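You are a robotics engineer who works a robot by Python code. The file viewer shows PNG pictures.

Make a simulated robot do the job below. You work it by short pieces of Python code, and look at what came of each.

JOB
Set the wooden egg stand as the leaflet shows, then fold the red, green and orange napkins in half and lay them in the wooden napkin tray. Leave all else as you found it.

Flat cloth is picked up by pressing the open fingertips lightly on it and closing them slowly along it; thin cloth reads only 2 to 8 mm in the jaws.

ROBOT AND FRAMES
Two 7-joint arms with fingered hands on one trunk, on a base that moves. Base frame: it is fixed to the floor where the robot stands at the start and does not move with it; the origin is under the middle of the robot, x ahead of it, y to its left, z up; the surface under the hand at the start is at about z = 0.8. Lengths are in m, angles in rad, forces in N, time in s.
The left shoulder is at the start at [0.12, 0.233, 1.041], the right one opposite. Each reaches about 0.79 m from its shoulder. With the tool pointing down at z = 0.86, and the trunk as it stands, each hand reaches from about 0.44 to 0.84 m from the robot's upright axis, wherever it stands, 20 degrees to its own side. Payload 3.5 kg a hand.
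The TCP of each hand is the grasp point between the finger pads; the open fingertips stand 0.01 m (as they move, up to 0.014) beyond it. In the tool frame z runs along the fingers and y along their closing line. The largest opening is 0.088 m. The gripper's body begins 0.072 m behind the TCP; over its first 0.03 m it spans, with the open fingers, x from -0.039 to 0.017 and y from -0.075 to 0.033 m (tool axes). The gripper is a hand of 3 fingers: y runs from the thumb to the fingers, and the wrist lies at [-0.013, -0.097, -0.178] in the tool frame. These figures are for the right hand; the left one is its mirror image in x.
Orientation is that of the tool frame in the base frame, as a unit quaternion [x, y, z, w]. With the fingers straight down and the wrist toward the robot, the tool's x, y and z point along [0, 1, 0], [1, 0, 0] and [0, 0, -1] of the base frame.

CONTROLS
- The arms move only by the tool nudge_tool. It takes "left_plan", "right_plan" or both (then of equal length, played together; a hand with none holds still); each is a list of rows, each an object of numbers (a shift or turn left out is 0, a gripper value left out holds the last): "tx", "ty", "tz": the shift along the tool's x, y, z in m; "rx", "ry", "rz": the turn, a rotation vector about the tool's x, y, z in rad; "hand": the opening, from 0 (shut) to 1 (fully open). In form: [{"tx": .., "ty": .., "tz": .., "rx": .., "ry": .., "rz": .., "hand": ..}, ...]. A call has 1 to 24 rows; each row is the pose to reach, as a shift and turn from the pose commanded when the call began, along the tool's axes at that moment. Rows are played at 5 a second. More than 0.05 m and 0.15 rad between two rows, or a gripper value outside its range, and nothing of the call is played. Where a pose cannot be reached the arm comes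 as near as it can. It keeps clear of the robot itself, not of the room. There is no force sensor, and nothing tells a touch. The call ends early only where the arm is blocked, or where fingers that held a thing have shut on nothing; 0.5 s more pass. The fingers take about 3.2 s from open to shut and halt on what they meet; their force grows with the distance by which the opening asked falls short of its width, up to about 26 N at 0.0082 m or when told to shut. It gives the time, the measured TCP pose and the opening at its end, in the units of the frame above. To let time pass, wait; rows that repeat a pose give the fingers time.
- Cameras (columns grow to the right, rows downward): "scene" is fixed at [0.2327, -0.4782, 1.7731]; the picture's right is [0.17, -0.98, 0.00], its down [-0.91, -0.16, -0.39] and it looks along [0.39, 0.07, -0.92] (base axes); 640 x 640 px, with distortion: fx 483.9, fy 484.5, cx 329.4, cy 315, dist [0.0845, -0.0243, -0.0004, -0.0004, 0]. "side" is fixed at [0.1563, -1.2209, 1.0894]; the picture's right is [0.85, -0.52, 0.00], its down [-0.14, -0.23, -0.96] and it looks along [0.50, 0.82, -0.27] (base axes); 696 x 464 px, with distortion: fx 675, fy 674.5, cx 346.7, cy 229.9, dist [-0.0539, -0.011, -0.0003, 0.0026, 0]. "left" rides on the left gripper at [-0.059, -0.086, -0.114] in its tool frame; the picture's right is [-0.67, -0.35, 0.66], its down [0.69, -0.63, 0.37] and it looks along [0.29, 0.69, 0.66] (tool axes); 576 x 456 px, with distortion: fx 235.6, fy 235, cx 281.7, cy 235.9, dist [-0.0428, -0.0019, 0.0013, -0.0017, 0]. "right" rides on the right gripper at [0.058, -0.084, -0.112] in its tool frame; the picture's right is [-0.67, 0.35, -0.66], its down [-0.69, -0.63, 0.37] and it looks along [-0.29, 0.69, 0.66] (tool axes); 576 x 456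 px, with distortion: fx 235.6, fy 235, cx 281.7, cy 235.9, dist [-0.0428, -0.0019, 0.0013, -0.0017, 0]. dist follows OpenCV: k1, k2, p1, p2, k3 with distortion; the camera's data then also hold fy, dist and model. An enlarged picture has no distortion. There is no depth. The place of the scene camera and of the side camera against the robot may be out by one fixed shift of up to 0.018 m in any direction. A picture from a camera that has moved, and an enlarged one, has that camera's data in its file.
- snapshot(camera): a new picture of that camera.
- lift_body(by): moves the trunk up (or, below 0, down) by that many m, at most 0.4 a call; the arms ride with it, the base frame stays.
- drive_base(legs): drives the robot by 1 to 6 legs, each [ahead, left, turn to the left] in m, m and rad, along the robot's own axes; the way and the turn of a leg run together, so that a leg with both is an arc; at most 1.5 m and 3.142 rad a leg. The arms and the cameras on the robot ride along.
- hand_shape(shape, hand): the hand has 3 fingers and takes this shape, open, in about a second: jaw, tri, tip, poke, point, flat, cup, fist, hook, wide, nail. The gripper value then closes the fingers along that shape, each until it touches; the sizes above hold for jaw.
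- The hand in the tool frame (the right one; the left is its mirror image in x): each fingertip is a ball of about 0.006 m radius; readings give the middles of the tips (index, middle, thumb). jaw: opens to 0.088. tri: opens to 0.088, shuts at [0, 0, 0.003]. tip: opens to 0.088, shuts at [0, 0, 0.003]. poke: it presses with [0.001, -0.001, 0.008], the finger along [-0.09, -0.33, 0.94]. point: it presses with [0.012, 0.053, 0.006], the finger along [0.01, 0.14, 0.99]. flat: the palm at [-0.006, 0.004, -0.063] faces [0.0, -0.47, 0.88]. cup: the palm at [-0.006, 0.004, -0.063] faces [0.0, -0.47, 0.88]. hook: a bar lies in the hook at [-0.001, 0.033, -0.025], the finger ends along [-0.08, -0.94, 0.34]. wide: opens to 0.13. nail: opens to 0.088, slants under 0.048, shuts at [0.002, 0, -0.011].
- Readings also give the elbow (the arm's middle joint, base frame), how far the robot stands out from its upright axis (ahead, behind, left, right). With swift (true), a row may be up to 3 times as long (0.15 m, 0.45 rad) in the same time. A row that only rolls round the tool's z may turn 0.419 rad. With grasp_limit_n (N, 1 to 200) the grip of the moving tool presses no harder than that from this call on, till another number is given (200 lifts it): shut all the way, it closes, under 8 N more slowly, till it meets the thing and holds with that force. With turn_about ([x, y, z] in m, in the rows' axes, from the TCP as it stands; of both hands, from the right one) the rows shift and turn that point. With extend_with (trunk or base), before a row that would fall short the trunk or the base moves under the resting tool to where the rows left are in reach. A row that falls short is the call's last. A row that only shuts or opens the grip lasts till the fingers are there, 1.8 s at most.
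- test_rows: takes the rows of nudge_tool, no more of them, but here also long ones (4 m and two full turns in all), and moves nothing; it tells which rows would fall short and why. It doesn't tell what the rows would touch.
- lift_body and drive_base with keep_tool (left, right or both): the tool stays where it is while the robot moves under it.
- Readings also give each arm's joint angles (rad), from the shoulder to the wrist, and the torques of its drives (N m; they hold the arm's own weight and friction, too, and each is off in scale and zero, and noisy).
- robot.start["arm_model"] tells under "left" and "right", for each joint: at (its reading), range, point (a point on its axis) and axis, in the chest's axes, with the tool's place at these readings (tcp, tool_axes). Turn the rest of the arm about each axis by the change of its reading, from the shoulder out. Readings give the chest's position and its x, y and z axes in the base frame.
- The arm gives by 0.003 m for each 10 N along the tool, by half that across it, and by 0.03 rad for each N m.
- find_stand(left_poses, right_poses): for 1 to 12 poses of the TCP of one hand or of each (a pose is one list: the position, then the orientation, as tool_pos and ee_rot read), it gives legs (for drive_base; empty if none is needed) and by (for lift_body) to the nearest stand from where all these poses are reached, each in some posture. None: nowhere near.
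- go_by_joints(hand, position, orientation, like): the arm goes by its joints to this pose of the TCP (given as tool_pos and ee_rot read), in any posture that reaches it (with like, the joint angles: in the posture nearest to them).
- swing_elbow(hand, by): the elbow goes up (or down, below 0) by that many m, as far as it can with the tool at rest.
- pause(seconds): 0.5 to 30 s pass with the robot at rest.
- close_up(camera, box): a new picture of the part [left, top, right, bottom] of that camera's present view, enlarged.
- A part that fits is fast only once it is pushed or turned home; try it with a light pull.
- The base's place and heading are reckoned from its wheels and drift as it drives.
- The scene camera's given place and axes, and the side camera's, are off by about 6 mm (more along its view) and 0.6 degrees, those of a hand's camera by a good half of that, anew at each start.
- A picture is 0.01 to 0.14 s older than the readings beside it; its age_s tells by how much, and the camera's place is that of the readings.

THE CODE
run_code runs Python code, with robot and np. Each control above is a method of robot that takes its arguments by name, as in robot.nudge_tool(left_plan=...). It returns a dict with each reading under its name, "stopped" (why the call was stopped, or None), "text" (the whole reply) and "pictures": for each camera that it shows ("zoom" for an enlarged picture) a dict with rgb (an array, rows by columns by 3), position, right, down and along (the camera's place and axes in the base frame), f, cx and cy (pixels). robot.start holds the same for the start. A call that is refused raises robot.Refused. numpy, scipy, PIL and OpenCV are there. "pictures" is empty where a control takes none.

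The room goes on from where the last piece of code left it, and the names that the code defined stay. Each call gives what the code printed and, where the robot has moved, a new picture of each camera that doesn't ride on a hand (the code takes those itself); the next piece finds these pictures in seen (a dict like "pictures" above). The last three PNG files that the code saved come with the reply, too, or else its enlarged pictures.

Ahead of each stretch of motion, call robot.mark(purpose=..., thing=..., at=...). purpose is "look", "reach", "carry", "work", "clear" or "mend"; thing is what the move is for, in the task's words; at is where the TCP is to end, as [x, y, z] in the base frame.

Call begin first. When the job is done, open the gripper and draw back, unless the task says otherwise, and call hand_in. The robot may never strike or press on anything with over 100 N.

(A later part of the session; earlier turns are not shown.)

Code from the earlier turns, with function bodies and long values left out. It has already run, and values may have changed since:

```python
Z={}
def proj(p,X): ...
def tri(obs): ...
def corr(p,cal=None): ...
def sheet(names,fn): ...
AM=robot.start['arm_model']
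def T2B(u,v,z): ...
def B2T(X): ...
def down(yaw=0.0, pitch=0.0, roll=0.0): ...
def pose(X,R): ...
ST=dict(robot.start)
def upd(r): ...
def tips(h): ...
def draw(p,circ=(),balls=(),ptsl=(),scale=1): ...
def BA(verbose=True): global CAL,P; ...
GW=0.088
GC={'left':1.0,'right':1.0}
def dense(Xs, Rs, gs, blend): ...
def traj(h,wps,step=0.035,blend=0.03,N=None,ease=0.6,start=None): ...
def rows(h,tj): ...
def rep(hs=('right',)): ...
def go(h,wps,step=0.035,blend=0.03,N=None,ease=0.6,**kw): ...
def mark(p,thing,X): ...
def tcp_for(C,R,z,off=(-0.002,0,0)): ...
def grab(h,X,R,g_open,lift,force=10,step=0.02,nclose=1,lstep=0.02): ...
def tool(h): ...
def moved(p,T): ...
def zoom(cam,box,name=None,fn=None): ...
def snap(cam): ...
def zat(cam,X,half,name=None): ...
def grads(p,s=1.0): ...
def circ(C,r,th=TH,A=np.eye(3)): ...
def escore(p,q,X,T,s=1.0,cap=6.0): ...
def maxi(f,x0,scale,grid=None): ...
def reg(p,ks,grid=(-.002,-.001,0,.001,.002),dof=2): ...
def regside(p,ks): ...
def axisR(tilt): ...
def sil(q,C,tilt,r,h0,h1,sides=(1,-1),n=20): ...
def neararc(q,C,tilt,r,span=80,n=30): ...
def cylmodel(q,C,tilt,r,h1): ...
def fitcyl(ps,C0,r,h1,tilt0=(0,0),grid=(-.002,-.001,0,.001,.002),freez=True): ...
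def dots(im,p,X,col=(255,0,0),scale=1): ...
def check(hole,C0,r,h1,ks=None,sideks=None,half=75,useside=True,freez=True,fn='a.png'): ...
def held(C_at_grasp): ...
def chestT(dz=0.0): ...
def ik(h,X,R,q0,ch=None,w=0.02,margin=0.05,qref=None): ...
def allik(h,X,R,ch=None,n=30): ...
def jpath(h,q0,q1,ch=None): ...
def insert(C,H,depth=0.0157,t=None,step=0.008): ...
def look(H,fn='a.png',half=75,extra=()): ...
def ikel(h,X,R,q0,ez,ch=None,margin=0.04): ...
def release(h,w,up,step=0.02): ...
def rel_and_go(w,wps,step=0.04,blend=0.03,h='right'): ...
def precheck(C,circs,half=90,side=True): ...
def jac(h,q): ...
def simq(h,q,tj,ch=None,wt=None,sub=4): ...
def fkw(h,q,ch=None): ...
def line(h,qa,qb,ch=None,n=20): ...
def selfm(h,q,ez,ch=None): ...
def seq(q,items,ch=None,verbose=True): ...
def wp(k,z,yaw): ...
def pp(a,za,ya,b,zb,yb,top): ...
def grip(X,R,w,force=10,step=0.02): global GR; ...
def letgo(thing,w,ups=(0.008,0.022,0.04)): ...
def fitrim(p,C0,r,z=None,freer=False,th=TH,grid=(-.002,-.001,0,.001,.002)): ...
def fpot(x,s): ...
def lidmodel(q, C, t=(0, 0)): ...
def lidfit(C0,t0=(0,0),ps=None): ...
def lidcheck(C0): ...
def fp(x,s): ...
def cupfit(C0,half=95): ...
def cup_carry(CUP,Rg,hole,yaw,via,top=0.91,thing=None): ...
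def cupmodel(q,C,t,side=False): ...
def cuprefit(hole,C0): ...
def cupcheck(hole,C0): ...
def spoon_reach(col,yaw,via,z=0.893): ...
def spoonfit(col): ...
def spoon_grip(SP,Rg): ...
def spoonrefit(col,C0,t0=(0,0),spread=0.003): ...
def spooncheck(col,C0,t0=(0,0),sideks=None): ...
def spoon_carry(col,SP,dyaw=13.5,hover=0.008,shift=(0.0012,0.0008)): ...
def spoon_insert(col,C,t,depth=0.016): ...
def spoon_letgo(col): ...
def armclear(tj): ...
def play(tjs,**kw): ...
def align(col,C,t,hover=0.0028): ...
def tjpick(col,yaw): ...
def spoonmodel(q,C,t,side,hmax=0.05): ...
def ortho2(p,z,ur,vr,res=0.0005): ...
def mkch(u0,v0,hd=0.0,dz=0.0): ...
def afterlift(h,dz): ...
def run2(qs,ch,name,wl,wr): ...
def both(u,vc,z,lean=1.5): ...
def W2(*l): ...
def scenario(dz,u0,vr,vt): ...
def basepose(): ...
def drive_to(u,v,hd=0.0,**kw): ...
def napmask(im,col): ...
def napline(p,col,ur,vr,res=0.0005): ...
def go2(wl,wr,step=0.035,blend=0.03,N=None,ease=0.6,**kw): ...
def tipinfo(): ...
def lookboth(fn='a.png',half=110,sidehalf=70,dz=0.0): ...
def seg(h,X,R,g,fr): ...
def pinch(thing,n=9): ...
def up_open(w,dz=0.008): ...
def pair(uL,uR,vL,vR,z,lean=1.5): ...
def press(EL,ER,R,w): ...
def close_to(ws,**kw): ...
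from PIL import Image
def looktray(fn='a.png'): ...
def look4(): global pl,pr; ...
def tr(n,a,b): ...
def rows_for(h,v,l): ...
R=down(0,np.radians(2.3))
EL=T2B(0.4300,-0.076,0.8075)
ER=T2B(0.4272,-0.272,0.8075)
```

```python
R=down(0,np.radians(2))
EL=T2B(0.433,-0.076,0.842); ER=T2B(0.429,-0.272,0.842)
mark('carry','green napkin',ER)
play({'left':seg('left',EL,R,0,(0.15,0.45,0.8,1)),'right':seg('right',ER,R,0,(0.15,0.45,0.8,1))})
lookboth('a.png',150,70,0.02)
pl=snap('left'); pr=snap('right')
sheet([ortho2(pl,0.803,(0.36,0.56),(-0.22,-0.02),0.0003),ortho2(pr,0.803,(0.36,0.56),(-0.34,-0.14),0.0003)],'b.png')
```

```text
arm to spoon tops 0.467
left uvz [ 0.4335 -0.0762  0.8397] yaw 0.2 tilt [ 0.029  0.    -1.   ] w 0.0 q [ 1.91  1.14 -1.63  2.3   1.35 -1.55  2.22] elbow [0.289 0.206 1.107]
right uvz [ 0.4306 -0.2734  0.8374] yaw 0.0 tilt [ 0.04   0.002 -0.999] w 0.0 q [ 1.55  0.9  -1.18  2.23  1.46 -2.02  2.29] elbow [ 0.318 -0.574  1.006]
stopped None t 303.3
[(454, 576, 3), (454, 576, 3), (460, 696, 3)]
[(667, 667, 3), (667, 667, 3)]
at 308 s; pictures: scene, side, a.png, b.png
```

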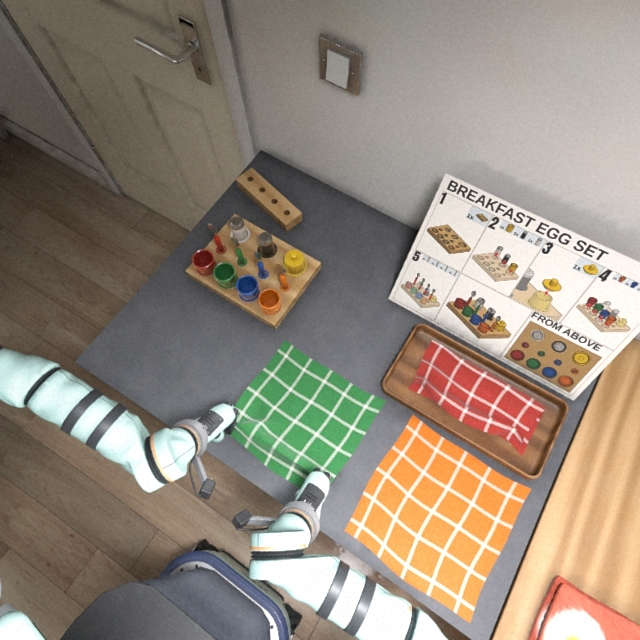

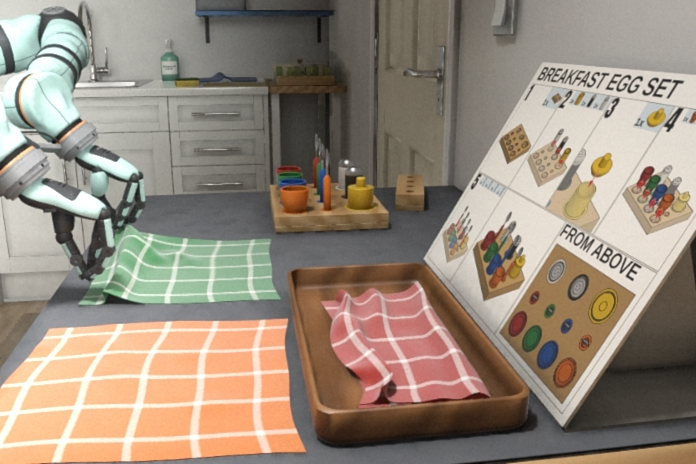

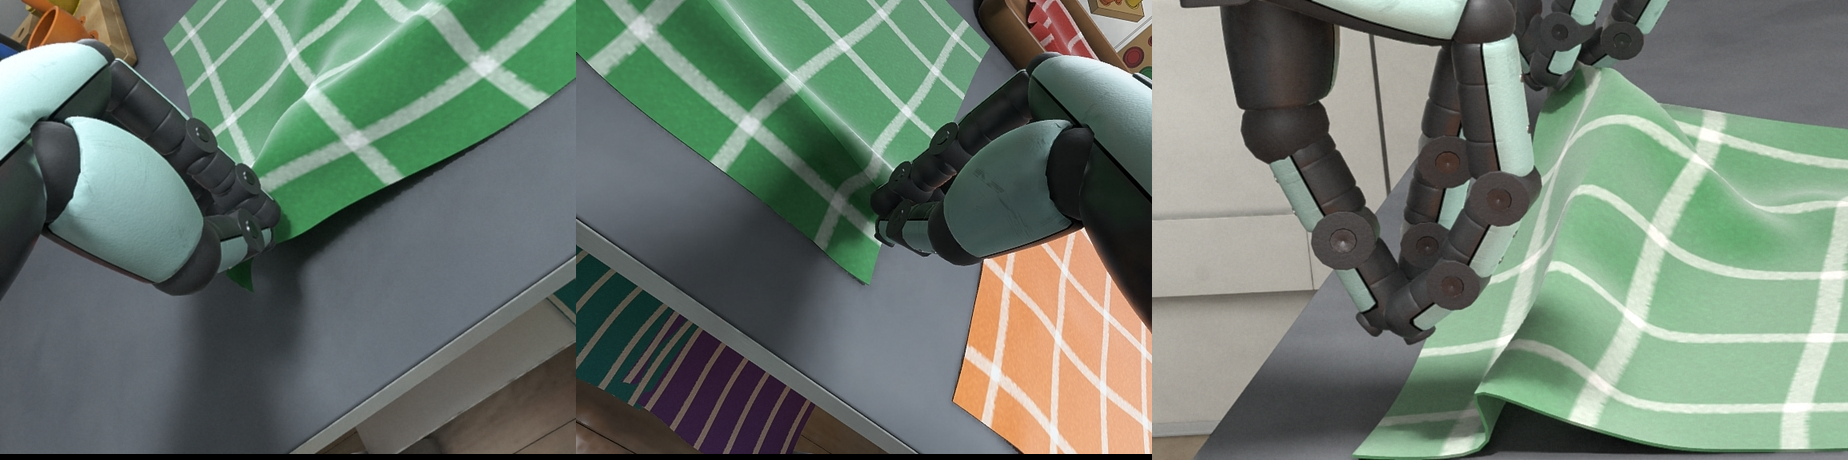

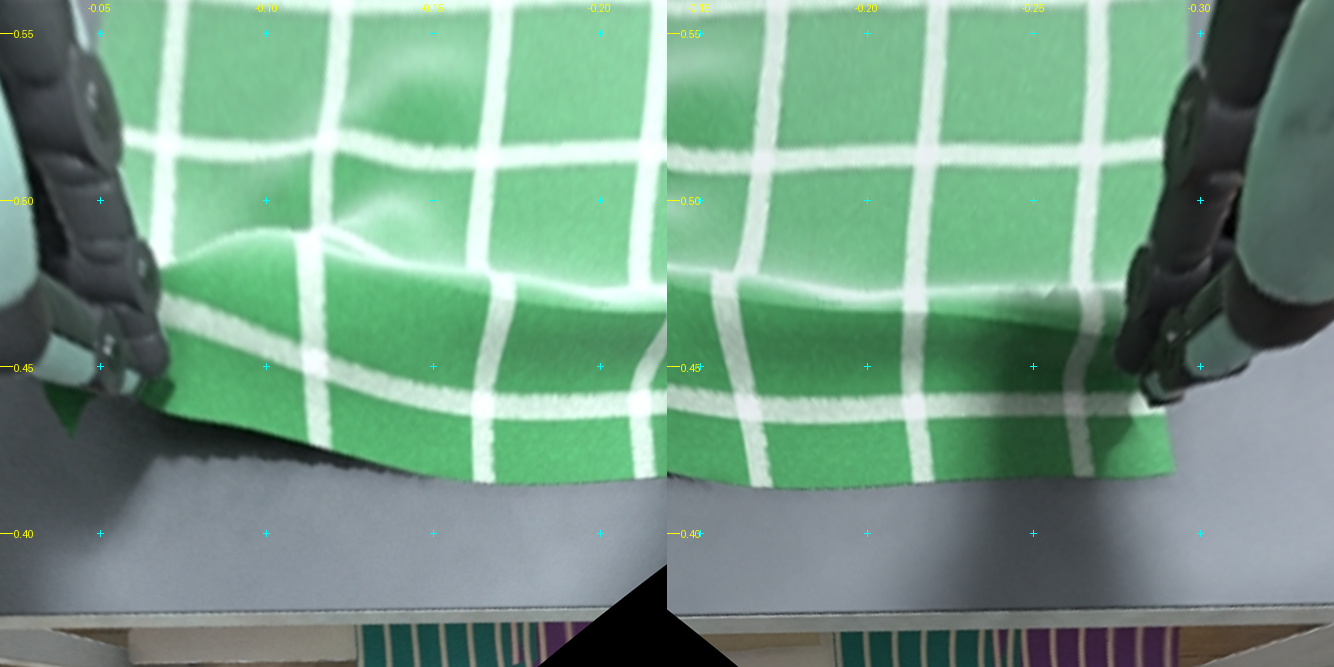

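```python
R=down(0,np.radians(3.0)); w=0.070; g=w/GW
mark('mend','green napkin',T2B(0.450,-0.268,0.8078))
tj=[(T2B(0.4306+(0.450-0.4306)*f,-0.2734+0.0054*f,0.838),R,g) for f in np.linspace(0.1,1,10)]
tj+=[(T2B(0.450,-0.268,z),R,g) for z in (0.836,0.831,0.823,0.815,0.810,0.8078,0.8078)]
play({'right':tj}); tipinfo()
a=zat('right',tool('right')[0],110); b=zat('side',tool('right')[0],60); sheet([a['rgb'],b['rgb']],'a.png')
```

```text
arm to spoon tops 0.446
right uvz [ 0.4505 -0.2679  0.8105] yaw -0.0 tilt [ 0.048 -0.003 -0.999] w 0.0724 q [ 1.48  0.85 -1.19  2.14  1.33 -1.96  2.2 ] elbow [ 0.318 -0.566  0.984]
stopped None t 313.0
left [[0.4256, -0.0798, 0.8388], [0.4317, -0.0663, 0.8373], [0.4234, -0.0729, 0.8393]] 0.0
right [[0.4922, -0.2632, 0.8077], [0.4916, -0.2782, 0.8089], [0.4087, -0.2683, 0.8062]] 0.0724
[(454, 576, 3), (460, 696, 3)]
at 313 s; pictures: scene, side, a.png
```

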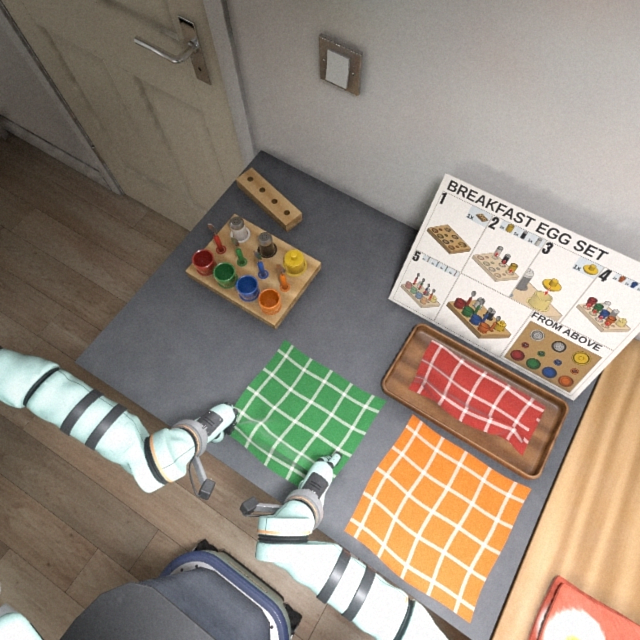

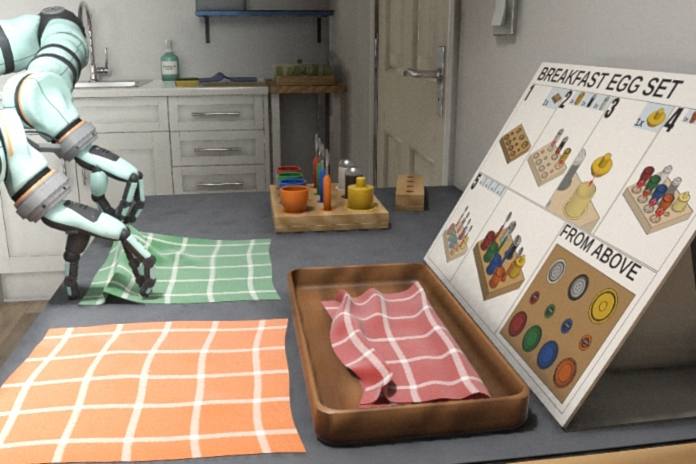

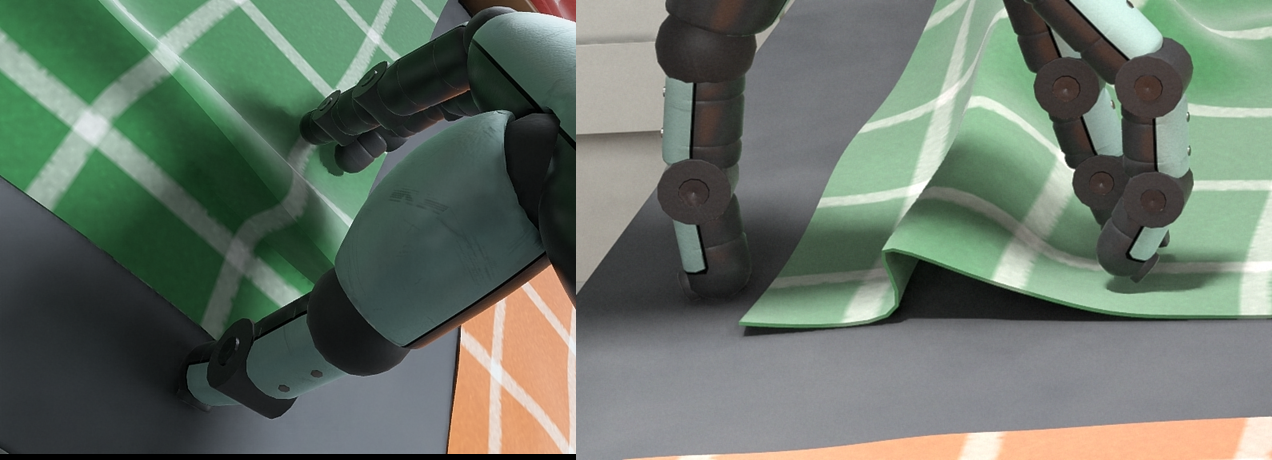

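```python
X0,R0=tool('right'); d=R0.T@(T2B(0.430,-0.268,0.81)-T2B(0.450,-0.268,0.81))
pl_=[{'tx':float(d[0]*f),'ty':float(d[1]*f),'tz':float(d[2]*f),'hand':0} for f in list(np.linspace(1/13,1,13))+[1,1,1]]
r=upd(robot.nudge_tool(right_plan=pl_)); GC['right']=0
rep(('right',)); tipinfo(); 
if r['stopped']: print(r['text'])
a=zat('right',tool('right')[0],110); b=zat('side',tool('right')[0],60); c=zat('left',tool('right')[0],60); sheet([a['rgb'],b['rgb'],c['rgb']],'a.png')
```

```text
right uvz [ 0.4284 -0.2676  0.8119] yaw 0.0 tilt [ 0.045 -0.001 -0.999] w 0.0308 q [ 1.49  0.86 -1.21  2.21  1.37 -2.02  2.29] elbow [ 0.317 -0.568  0.986]
stopped None t 316.7
left [[0.4255, -0.0799, 0.8395], [0.4311, -0.0675, 0.839], [0.4232, -0.073, 0.84]] 0.0
right [[0.4754, -0.2623, 0.8112], [0.4319, -0.2771, 0.8078], [0.4069, -0.268, 0.8069]] 0.0308
[(454, 576, 3), (460, 696, 3), (454, 576, 3)]
at 319 s; pictures: scene, side, a.png
```

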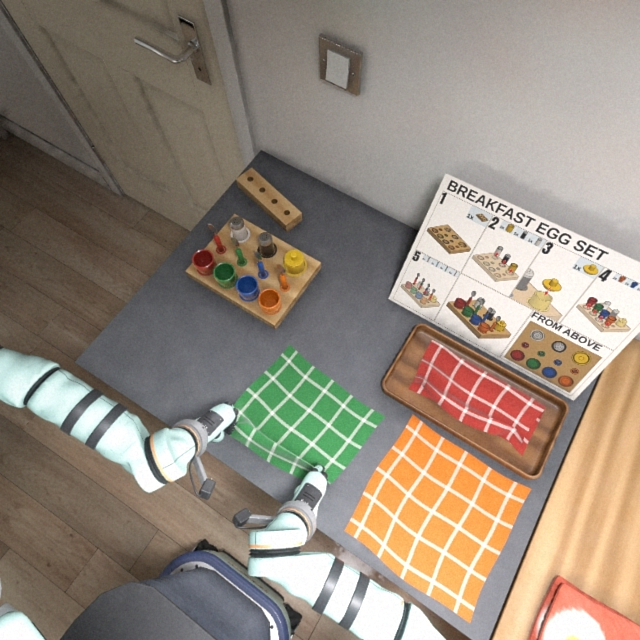

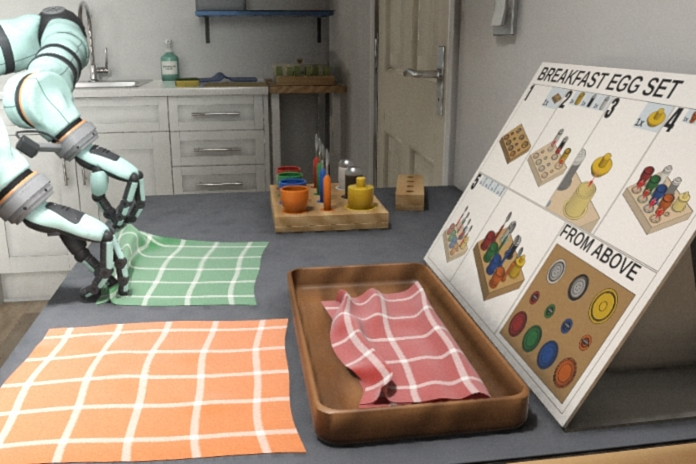

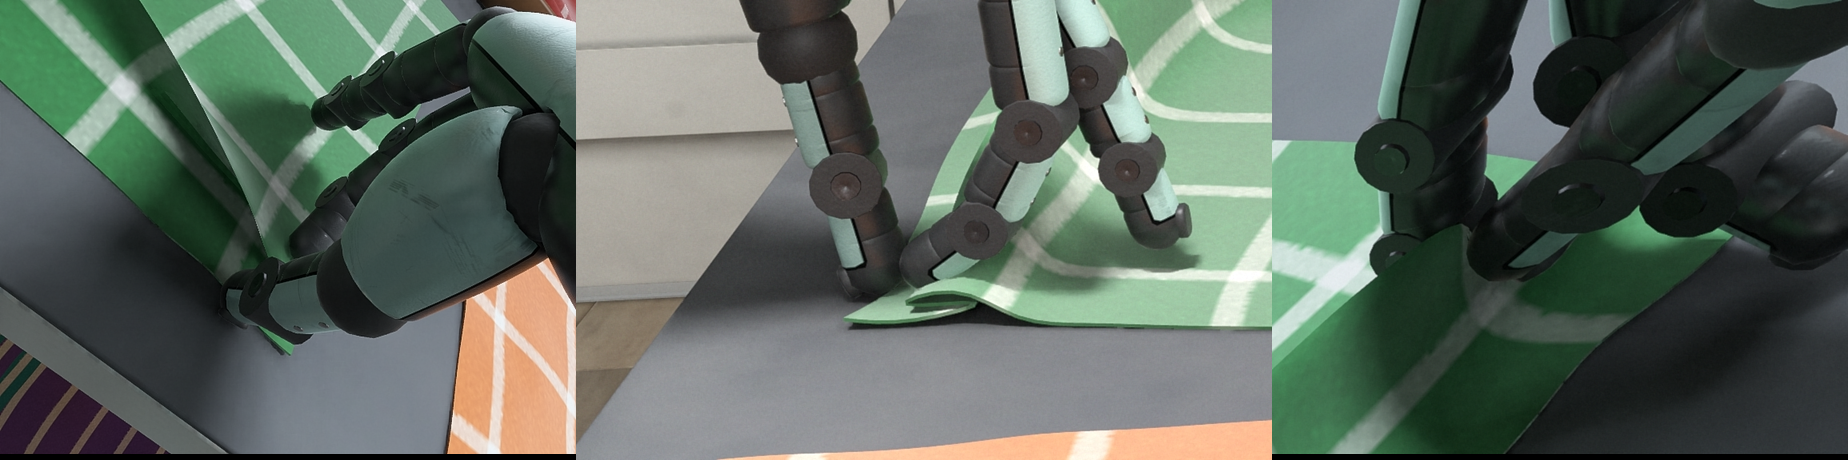

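```python
T=tips('right')
ims=[]
import cv2
for cam,hf in(('left',90),('right',60),('side',35),('scene',30)):
    p=zat(cam,T2B(0.425,-0.272,0.808),hf); im=p['rgb'].copy()
    for X,col in zip(T,((255,0,0),(0,0,255),(255,255,0))):
        uv=proj(corr(p),X)[0]; cv2.circle(im,(int(uv[0]),int(uv[1])),4,col,-1)
    ims.append(im)
sheet(ims[:2],'a.png'); sheet(ims[2:],'b.png')
```

```text
[(454, 576, 3), (454, 576, 3)]
[(460, 696, 3), (640, 640, 3)]
at 319 s; pictures: a.png, b.png
```

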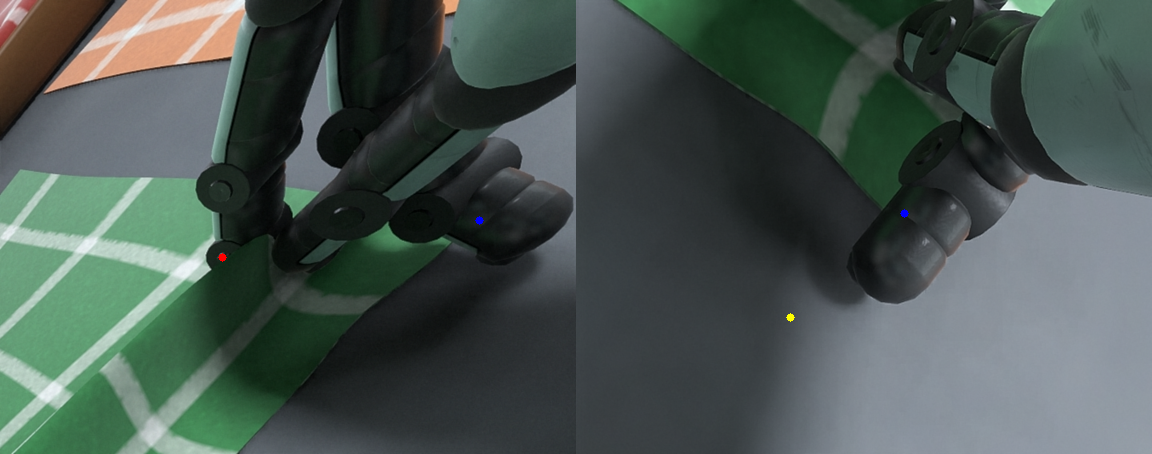

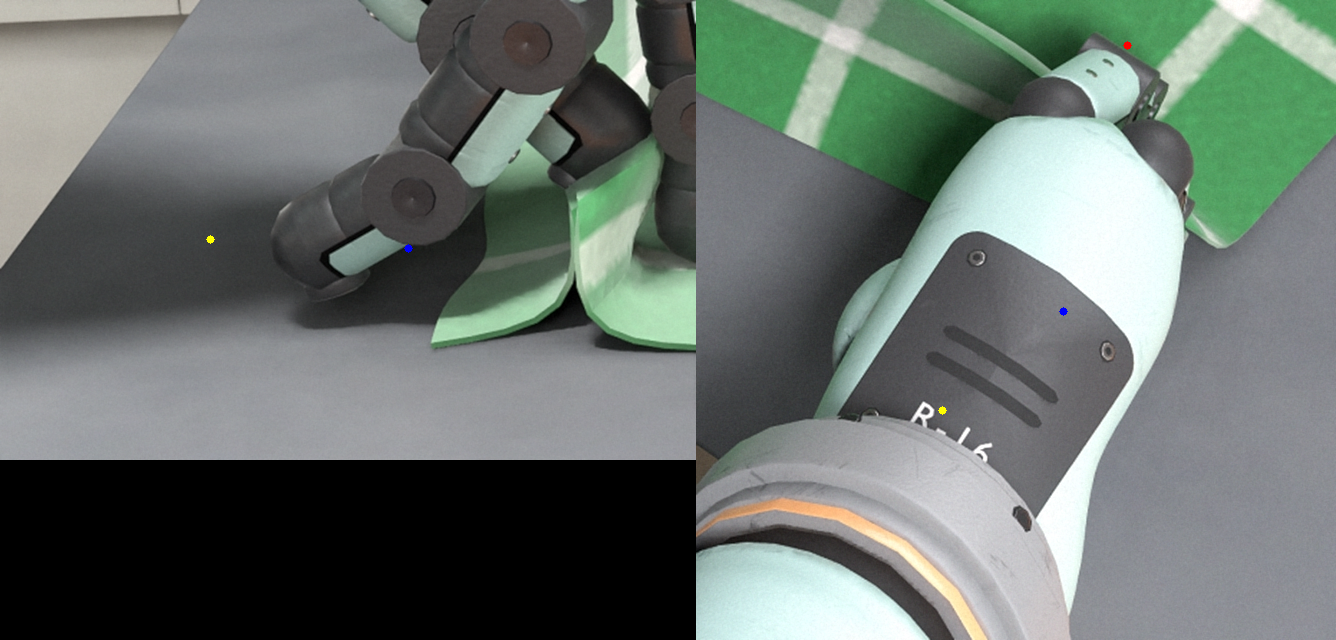

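```python
r=robot.snapshot(camera='side'); print(r['text'][:1500])
try: upd(r)
except Exception as e: print(e)
rep(('right',)); tipinfo()
T=tips('right'); ims=[]
for cam,hf in(('left',90),('right',110),('side',50)):
    p=zat(cam,T2B(0.445,-0.272,0.815),hf); im=p['rgb'].copy()
    for X,col in zip(T,((255,0,0),(0,0,255),(255,255,0))):
        uv=proj(corr(p),X)[0]; cv2.circle(im,(int(uv[0]),int(uv[1])),3,col,-1)
    ims.append(im)
sheet(ims,'a.png')
```

```text
taken
right uvz [ 0.4284 -0.2676  0.8119] yaw 0.0 tilt [ 0.045 -0.001 -0.999] w 0.0308 q [ 1.49  0.86 -1.21  2.21  1.37 -2.02  2.29] elbow [ 0.317 -0.568  0.986]
stopped None t 316.7
left [[0.4255, -0.0799, 0.8395], [0.4311, -0.0675, 0.839], [0.4232, -0.073, 0.84]] 0.0
right [[0.4754, -0.2623, 0.8112], [0.4319, -0.2771, 0.8078], [0.4069, -0.268, 0.8069]] 0.0308
[(454, 576, 3), (454, 576, 3), (460, 696, 3)]
at 319 s; pictures: a.png
```

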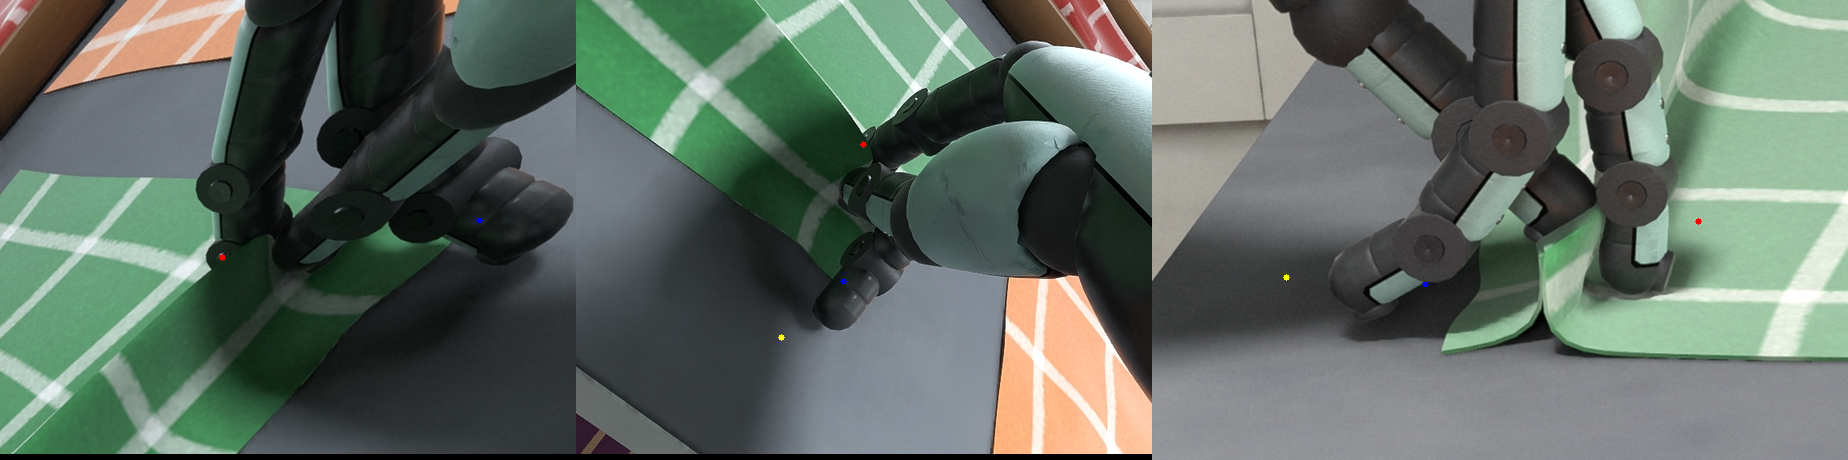

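```python
X0,R0=tool('right'); up=R0.T@np.array([0,0,1.0]); fw=R0.T@T2B(1,0,0)
zs=[0.001,0.002,0.003,0.004,0.005,0.006,0.007,0.008,0.010,0.014,0.020,0.027,0.032,0.033]
us=[0,0.001,0.003,0.005,0.007,0.009,0.011,0.013,0.015,0.017,0.018,0.019,0.02,0.02]
pl_=[dict(zip(('tx','ty','tz'),map(float,up*z+fw*u)),hand=0) for z,u in zip(zs,us)]
r=upd(robot.nudge_tool(right_plan=pl_)); rep(('right',)); tipinfo()
if r['stopped']: print(r['text'])
ims=[zat(cam,tool('right')[0]-[0,0,0.01],hf)['rgb'] for cam,hf in(('left',90),('right',130),('side',55))]
sheet(ims,'a.png')
```

```text
right uvz [ 0.45   -0.2681  0.8404] yaw 0.1 tilt [ 0.05  -0.004 -0.999] w 0.0072 q [ 1.55  0.87 -1.16  2.16  1.44 -2.    2.23] elbow [ 0.322 -0.567  1.005]
stopped None t 322.3
left [[0.4263, -0.0802, 0.8391], [0.432, -0.0661, 0.8381], [0.4245, -0.0739, 0.8395]] 0.0
right [[0.4808, -0.2635, 0.8362], [0.4408, -0.2763, 0.8417], [0.4703, -0.2653, 0.8482]] 0.0072
[(454, 576, 3), (454, 576, 3), (460, 696, 3)]
at 323 s; pictures: scene, side, a.png
```

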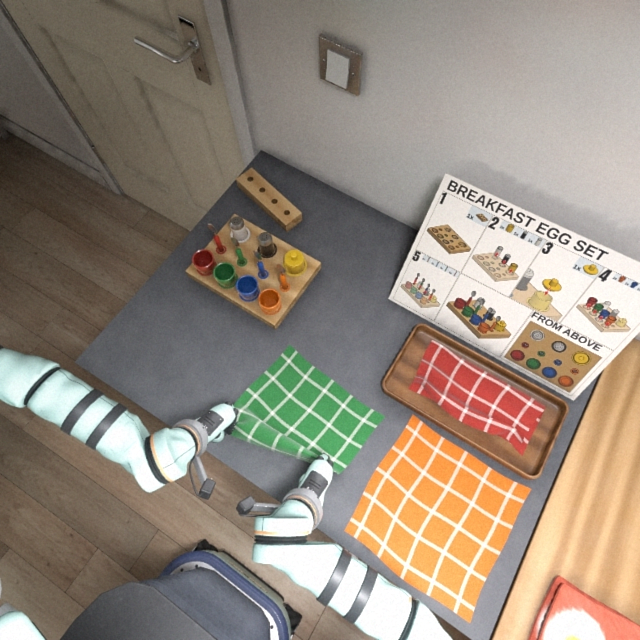

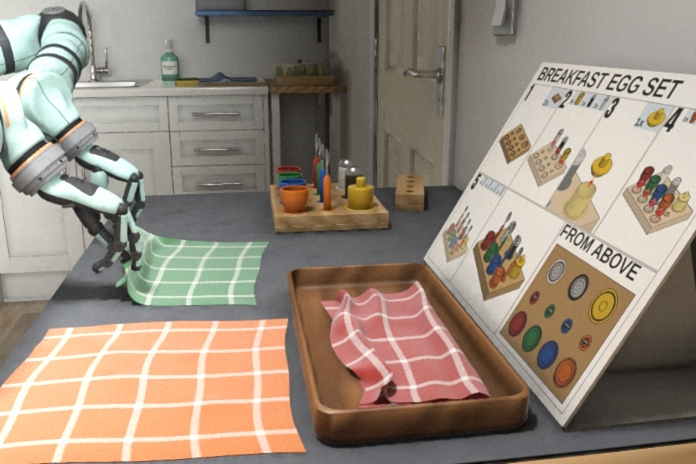

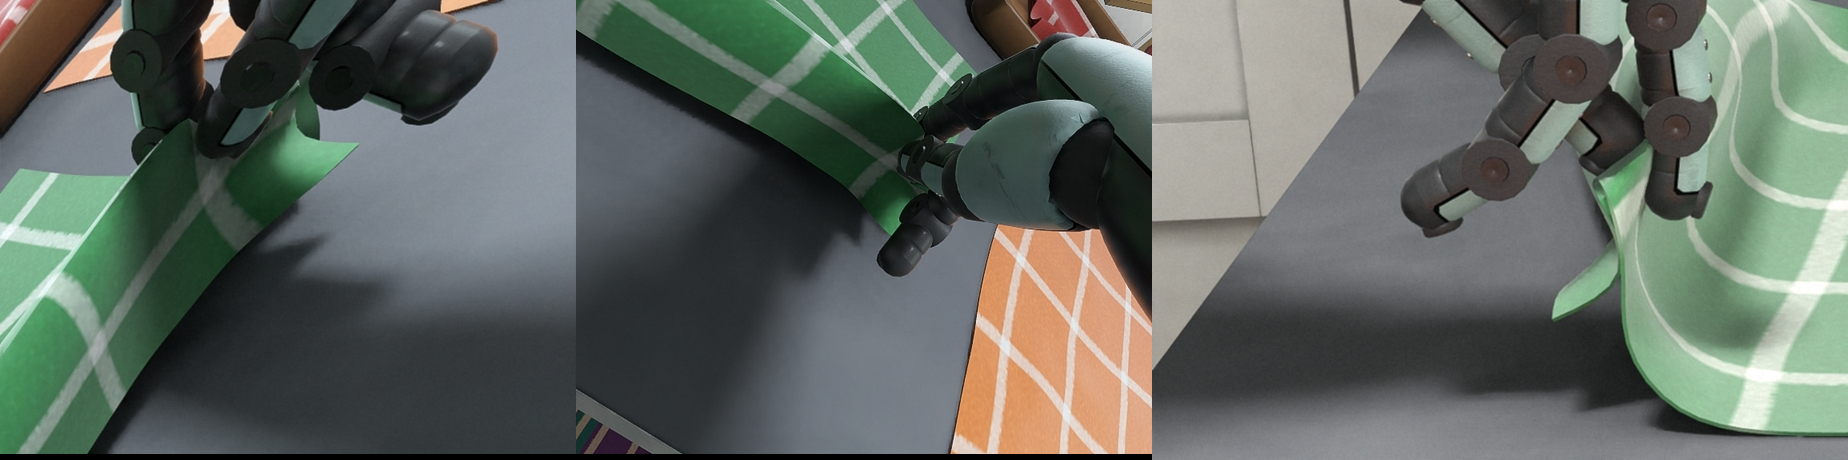

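```python
OFF={}
for h,P in(('left',T2B(0.4265,-0.0762,0.8375)),('right',T2B(0.476,-0.265,0.850))):
    X,R=tool(h); OFF[h]=R.T@(P-X); print(h,OFF[h].round(4))
def pw(h,u,v,z,lean):
    R=down(0,np.radians(lean)); return (T2B(u,v,z)-R@OFF[h],R)
wl=[pw('left',0.462,-0.076,0.905,3),pw('left',0.505,-0.078,0.995,3),pw('left',0.545,-0.088,1.097,5)]
wr=[pw('right',0.487,-0.267,0.890,3),pw('right',0.512,-0.270,0.966,3),pw('right',0.545,-0.281,1.065,5)]
mark('carry','green napkin',wr[-1][0])
go2(wl,wr,step=0.026); tipinfo()
lookboth('a.png',280,170,0.10)
```

```text
left [ 0.0003 -0.0072  0.0023]
right [ 0.003   0.0264 -0.0083]
arm to spoon tops 0.450
left uvz [ 0.5514 -0.089   1.0998] yaw -0.1 tilt [ 0.086  0.003 -0.996] w 0.0 q [ 2.29  1.03 -1.4   1.57  1.95 -1.69  1.57] elbow [0.279 0.155 1.201]
right uvz [ 0.5195 -0.2842  1.0543] yaw 0.1 tilt [ 0.084  0.    -0.996] w 0.0072 q [ 1.94  0.93 -0.96  1.76  1.87 -2.09  1.89] elbow [ 0.319 -0.551  1.121]
stopped None t 326.1
left [[0.5441, -0.0927, 1.0985], [0.5499, -0.0787, 1.0978], [0.5423, -0.0864, 1.0988]] 0.0
right [[0.5503, -0.2795, 1.0512], [0.5102, -0.2924, 1.0552], [0.5394, -0.2815, 1.0628]] 0.0072
[(454, 576, 3), (454, 576, 3), (460, 696, 3)]
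at 328 s; pictures: scene, side, a.png
```

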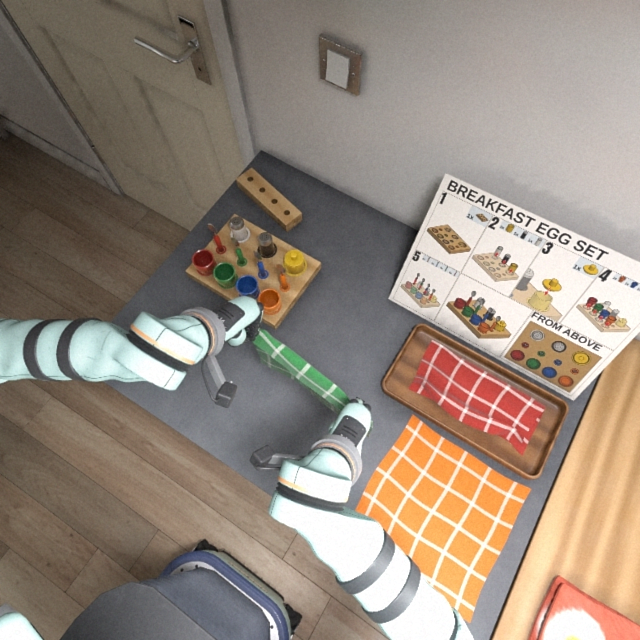

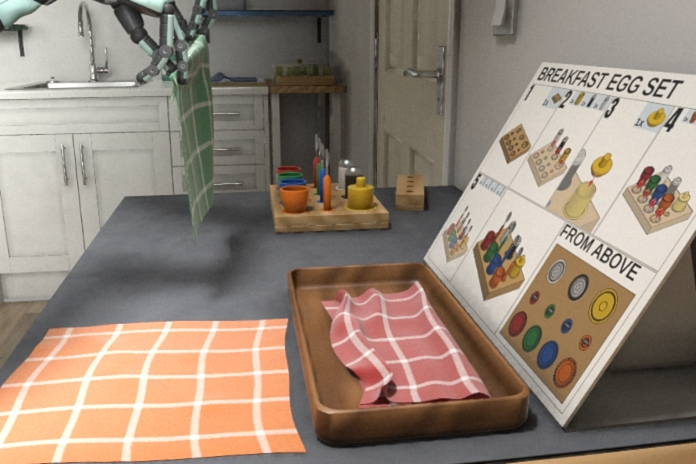

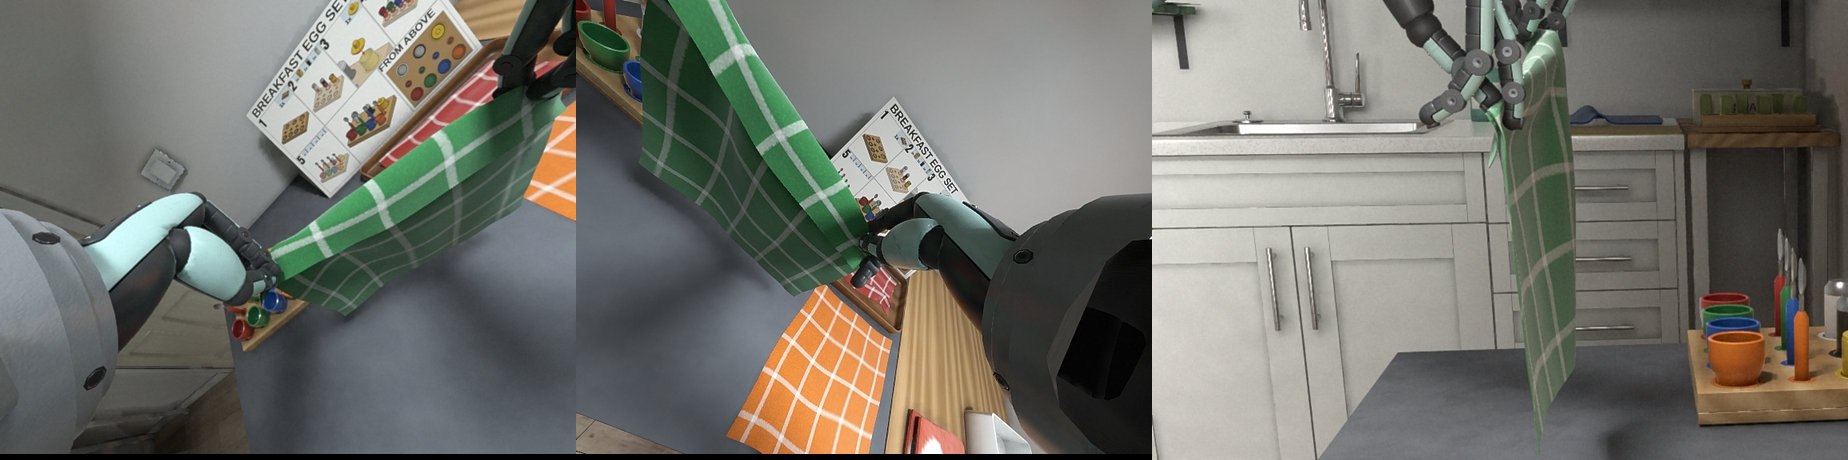

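```python
pl=snap('left'); pr=snap('right')
sheet([np.array(Image.fromarray(pl['rgb']).resize((864,684))),np.array(Image.fromarray(pr['rgb']).resize((864,684)))],'a.png')
b=zat('side',T2B(0.545,-0.2,0.87),70); Z['b1']=b
b2=zat('side',T2B(0.545,-0.25,1.06),60); Z['b2']=b2
sheet([b['rgb'],b2['rgb']],'b.png')
```

```text
[(684, 864, 3), (684, 864, 3)]
[(460, 696, 3), (460, 696, 3)]
at 328 s; pictures: a.png, b.png
```

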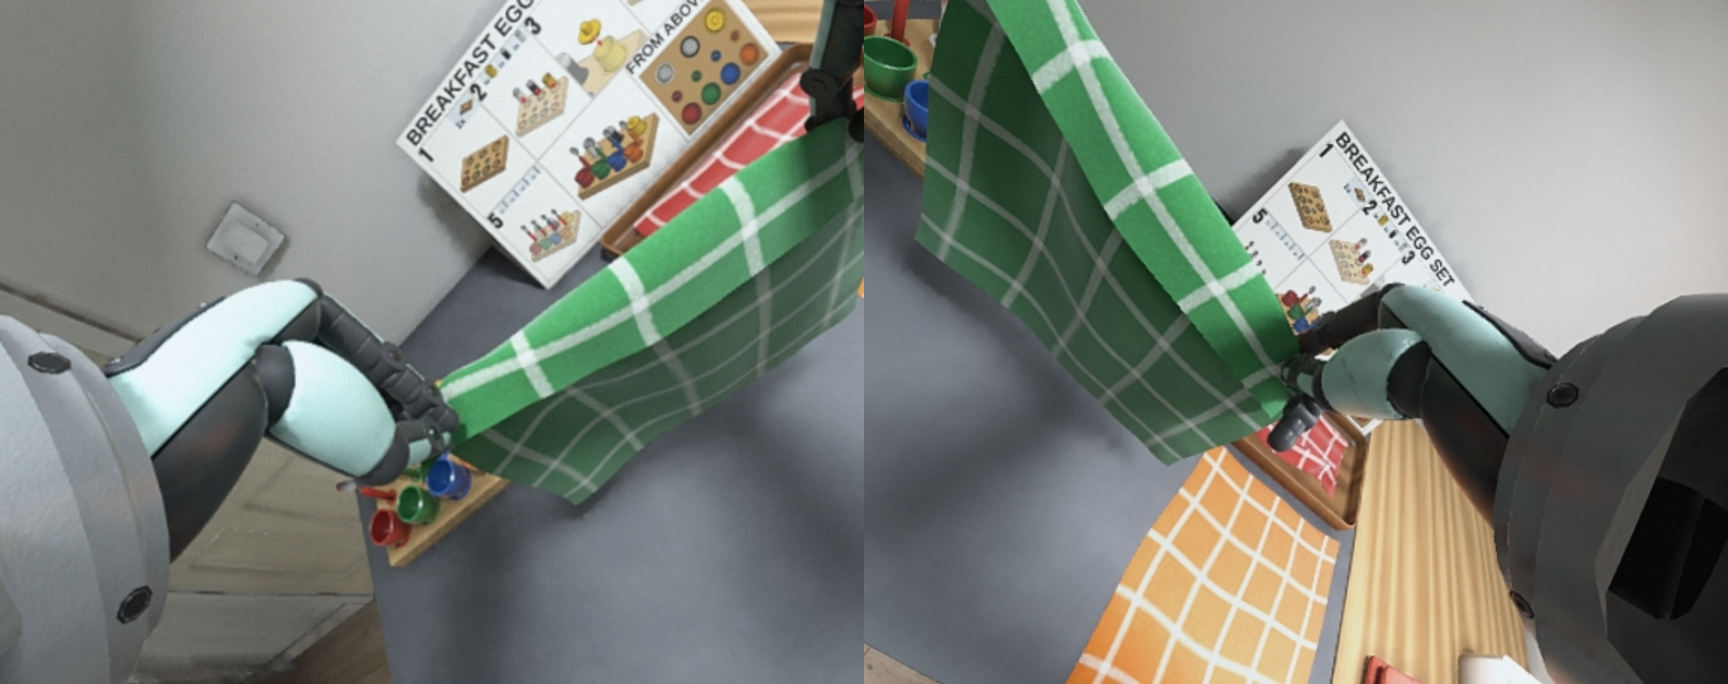

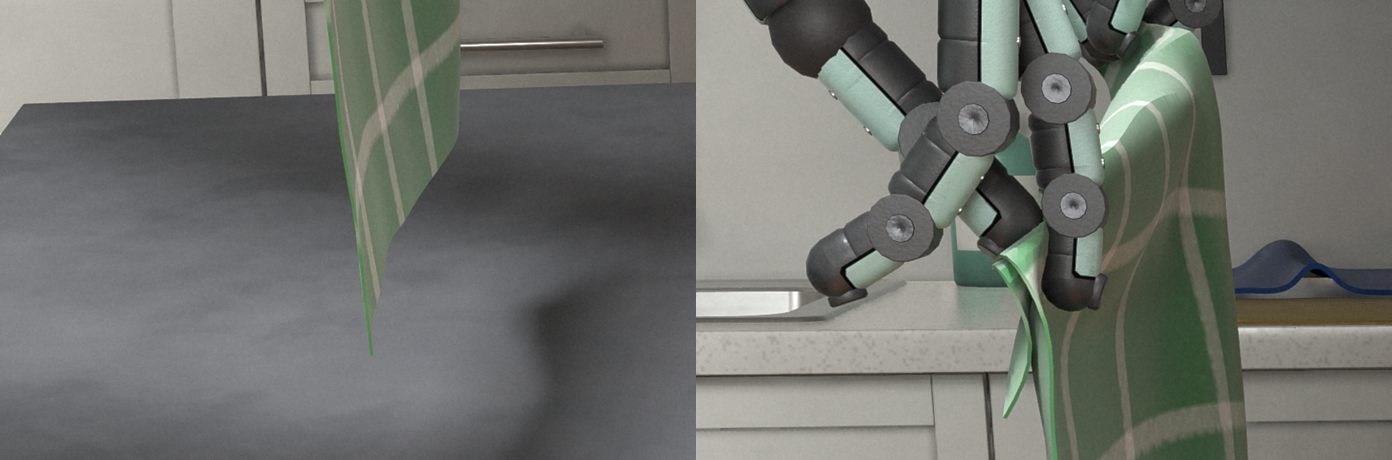

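```python
tr('BL',(579,505),(917,241))
X,e=tri([(corr(Z['b1']),(371,356)),(corr(pr),((1168-864)/1.5,466/1.5))]); print('BR',B2T(X).round(4),e)
tr('b3',(700,413),(1000,305)); tr('b4',(760,375),(1055,357)); 
tr('x3',(637,304),(1075,57)); tr('x4',(745,231),(1145,184)); 
tr('h3',(650,345),(1035,85)); tr('h4',(757,272),(1108,214));
X,e=tri([(corr(Z['b2']),(1005-696,417)),(corr(pr),((1272-864)/1.5,420/1.5))]); print('top right corner',B2T(X).round(4),e)
```

```text
BL [ 0.5633 -0.0628  0.88  ] [[0.0, 0.0], [0.0, -0.0]]
BR [ 0.557  -0.3099  0.8698] [array([ 2.3, -1.1]), array([-0.2,  0.4])]
b3 [ 0.5212 -0.1674  0.9849] [[5.4, 11.0], [13.3, -3.9]]
b4 [ 0.521  -0.2009  0.9792] [[4.9, 10.0], [10.8, -3.9]]
x3 [ 0.5132 -0.1644  1.1114] [[3.7, 12.6], [14.1, -1.4]]
x4 [ 0.5126 -0.1963  1.1018] [[5.0, 16.4], [15.4, -3.7]]
h3 [ 0.5088 -0.1604  1.099 ] [[3.7, 11.7], [14.0, -0.9]]
h4 [ 0.5081 -0.1942  1.0882] [[6.2, 16.6], [16.6, -3.9]]
top right corner [ 0.5386 -0.2998  1.028 ] [array([-2.1,  1.8]), array([ 0.4, -0.5])]
at 328 s; pictures: none, as the robot has not moved
```

```python
tr('b1',(592,492),(938,258));tr('b2',(640,447),(1000,305)); tr('b3',(700,413),(1055,357)); tr('b4',(760,375),(1100,398)); tr('b5',(828,330),(1148,445))
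tr('x2',(527,365),(1075,57)); tr('x3',(637,304),(1145,184)); tr('x4',(745,231),(1215,288))
tr('h2',(546,395),(1035,85)); tr('h3',(650,345),(1108,214)); tr('h4',(757,272),(1182,308));
```

```text
b1 [ 0.567  -0.0772  0.8749] [[0.1, 0.3], [0.4, -0.0]]
b2 [ 0.5682 -0.1315  0.8835] [[0.6, 2.0], [2.5, -0.4]]
b3 [ 0.5652 -0.1831  0.8786] [[0.1, 0.2], [0.2, -0.1]]
b4 [ 0.5578 -0.2289  0.8877] [[0.0, 0.1], [0.1, -0.0]]
b5 [ 0.5557 -0.2824  0.8803] [[-0.1, -0.4], [-0.4, 0.1]]
x2 [ 0.5534 -0.1306  1.0813] [[-0.2, -1.5], [-1.9, -0.1]]
x3 [ 0.5491 -0.1784  1.0674] [[-0.1, -0.6], [-0.6, 0.0]]
x4 [ 0.5493 -0.2283  1.0547] [[-0.1, -0.8], [-0.7, 0.1]]
h2 [ 0.5462 -0.1261  1.0648] [[-0.0, -0.1], [-0.1, -0.0]]
h3 [ 0.5452 -0.173   1.0438] [[-0.2, -1.2], [-1.3, 0.1]]
h4 [ 0.5426 -0.2242  1.0364] [[-0.1, -1.1], [-1.0, 0.2]]
at 328 s; pictures: none, as the robot has not moved
```

```python
qs={h:np.array(ST[h+'_joint angles']) for h in('left','right')}
print(AM['right']['range'], ST.keys())
for u0 in(-0.073,-0.13,-0.18):
    print(u0); ch=mkch(u0,-0.20); du=u0+0.073
    q=run2(qs,ch,'lay',[pw('left',0.50,-0.088,0.98,3),pw('left',0.385,-0.088,0.86,0)],[pw('right',0.50,-0.281,0.95,3),pw('right',0.368,-0.281,0.835,3)])
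    q=run2(q,ch,'trick',[pw('left',0.39,-0.088,0.85,0)],[pw('right',0.41,-0.281,0.824,3)])
    q=run2(q,ch,'scoop',[pw('left',0.39,-0.088,0.85,0)],[(T2B(0.37,-0.283,0.83),down(0,np.radians(35))),(T2B(0.378,-0.283,0.80),down(0,np.radians(42)))])
    q=run2(q,ch,'lift',[pw('left',0.45,-0.088,0.93,3),pw('left',0.53+du,-0.088,1.095,3)],[(T2B(0.45,-0.283,0.93),down(0,np.radians(20))),(T2B(0.53+du,-0.283,1.095),down(0,np.radians(5)))])
```

```text
[[-1.15192, 2.96706], [-0.40143, 2.56563], [-2.56563, 2.56563], [0.03491, 2.51327], [-2.86234, 2.86234], [-2.86234, 2.86234], [-3.00197, 3.00197]] dict_keys(['stopped', 'text', 't', 'left_tool_pos', 'left_ee_rot', 'left_gripper_width', 'left_shape', 'left_fingertips', 'left_joint angles', 'left_joint torques', 'left_elbow', 'right_tool_pos', 'right_ee_rot', 'right_gripper_width', 'right_shape', 'right_fingertips', 'right_joint angles', 'right_joint torques', 'right_elbow', 'trunk travel left (down, up)', 'robot x, y, heading', 'stands out', 'chest position', 'chest axes', 'pictures', 'arm_model', "right joints allow a turn about the tool's z of", "left joints allow a turn about the tool's z of", 'taken', 'stopped in row 6 (left hand)', 'stopped in row 2 (right hand)'])
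-0.073
  lay       left  [ 2.    1.13 -1.62  2.39  1.49 -1.63  2.31] el [0.29 0.2  1.13] minz 1.13 margin 0.12 err 0.000
  lay       right [ 1.61  0.9  -1.35  2.49  1.54 -2.21  2.7 ] el [ 0.32 -0.57  1.02] minz 1.02 margin 0.02 err 0.006
  trick     left  [ 1.97  1.12 -1.63  2.37  1.45 -1.62  2.3 ] el [0.29 0.2  1.12] minz 1.12 margin 0.14 err 0.000
  trick     right [ 1.53  0.92 -1.28  2.37  1.41 -2.08  2.46] el [ 0.31 -0.58  1.  ] minz 1.00 margin 0.08 err 0.000
  scoop     left  [ 1.97  1.12 -1.63  2.37  1.45 -1.62  2.3 ] el [0.29 0.2  1.12] minz 1.12 margin 0.14 err 0.000
  scoop     right [ 1.34  0.74 -1.68  2.43  0.77 -2.74  2.98] el [ 0.3  -0.55  0.92] minz 0.92 margin 0.02 err 0.011
  lift      left  [ 2.3   1.05 -1.41  1.57  1.99 -1.7   1.58] el [0.28 0.16 1.2 ] minz 1.12 margin 0.16 err 0.000
  lift      right [ 2.09  0.92 -1.07  1.6   1.91 -1.99  1.76] el [ 0.31 -0.54  1.16] minz 0.93 margin 0.03 err 0.000
-0.13
  lay       left  [ 1.94  1.11 -1.58  2.18  1.46 -1.53  2.09] el [0.24 0.2  1.11] minz 1.11 margin 0.33 err 0.000
  lay       right [ 1.5   0.92 -1.21  2.33  1.43 -2.08  2.38] el [ 0.25 -0.58  1.  ] minz 1.00 margin 0.18 err 0.000
  trick     left  [ 1.92  1.1  -1.58  2.16  1.43 -1.51  2.09] el [0.24 0.19 1.11] minz 1.11 margin 0.35 err 0.000
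  trick     right [ 1.46  0.9  -1.17  2.18  1.33 -1.94  2.19] el [ 0.25 -0.58  0.98] minz 0.98 margin 0.26 err 0.000
  scoop     left  [ 1.92  1.1  -1.58  2.16  1.43 -1.51  2.09] el [0.24 0.19 1.11] minz 1.11 margin 0.35 err 0.000
  scoop     right [ 1.3   0.8  -1.53  2.29  0.45 -2.25  2.57] el [ 0.24 -0.57  0.92] minz 0.92 margin 0.14 err 0.000
  lift      left  [ 2.3   1.05 -1.41  1.57  1.99 -1.71  1.58] el [0.22 0.16 1.2 ] minz 1.11 margin 0.37 err 0.000
  lift      right [ 2.06  0.91 -1.03  1.6   1.9  -2.03  1.78] el [ 0.26 -0.54  1.15] minz 0.93 margin 0.20 err 0.000
-0.18
  lay       left  [ 1.91  1.06 -1.55  1.98  1.46 -1.45  1.92] el [0.19 0.19 1.1 ] minz 1.10 margin 0.53 err 0.000
  lay       right [ 1.46  0.89 -1.13  2.15  1.36 -1.96  2.15] el [ 0.2  -0.58  0.98] minz 0.98 margin 0.36 err 0.000
  trick     left  [ 1.89  1.05 -1.55  1.96  1.43 -1.43  1.91] el [0.2  0.18 1.1 ] minz 1.10 margin 0.55 err 0.000
  trick     right [ 1.44  0.85 -1.11  1.99  1.27 -1.83  1.98] el [ 0.2  -0.57  0.97] minz 0.97 margin 0.44 err 0.000
  scoop     left  [ 1.89  1.05 -1.55  1.96  1.43 -1.43  1.91] el [0.2  0.18 1.1 ] minz 1.10 margin 0.55 err 0.000
  scoop     right [ 1.25  0.81 -1.39  2.15  0.32 -1.96  2.34] el [ 0.18 -0.58  0.92] minz 0.92 margin 0.29 err 0.000
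  lift      left  [ 2.3   1.05 -1.41  1.57  1.99 -1.71  1.58] el [0.17 0.16 1.2 ] minz 1.10 margin 0.58 err 0.000
  lift      right [ 2.04  0.89 -0.99  1.6   1.9  -2.07  1.79] el [ 0.21 -0.54  1.14] minz 0.92 margin 0.35 err 0.000
at 328 s; pictures: none, as the robot has not moved
```

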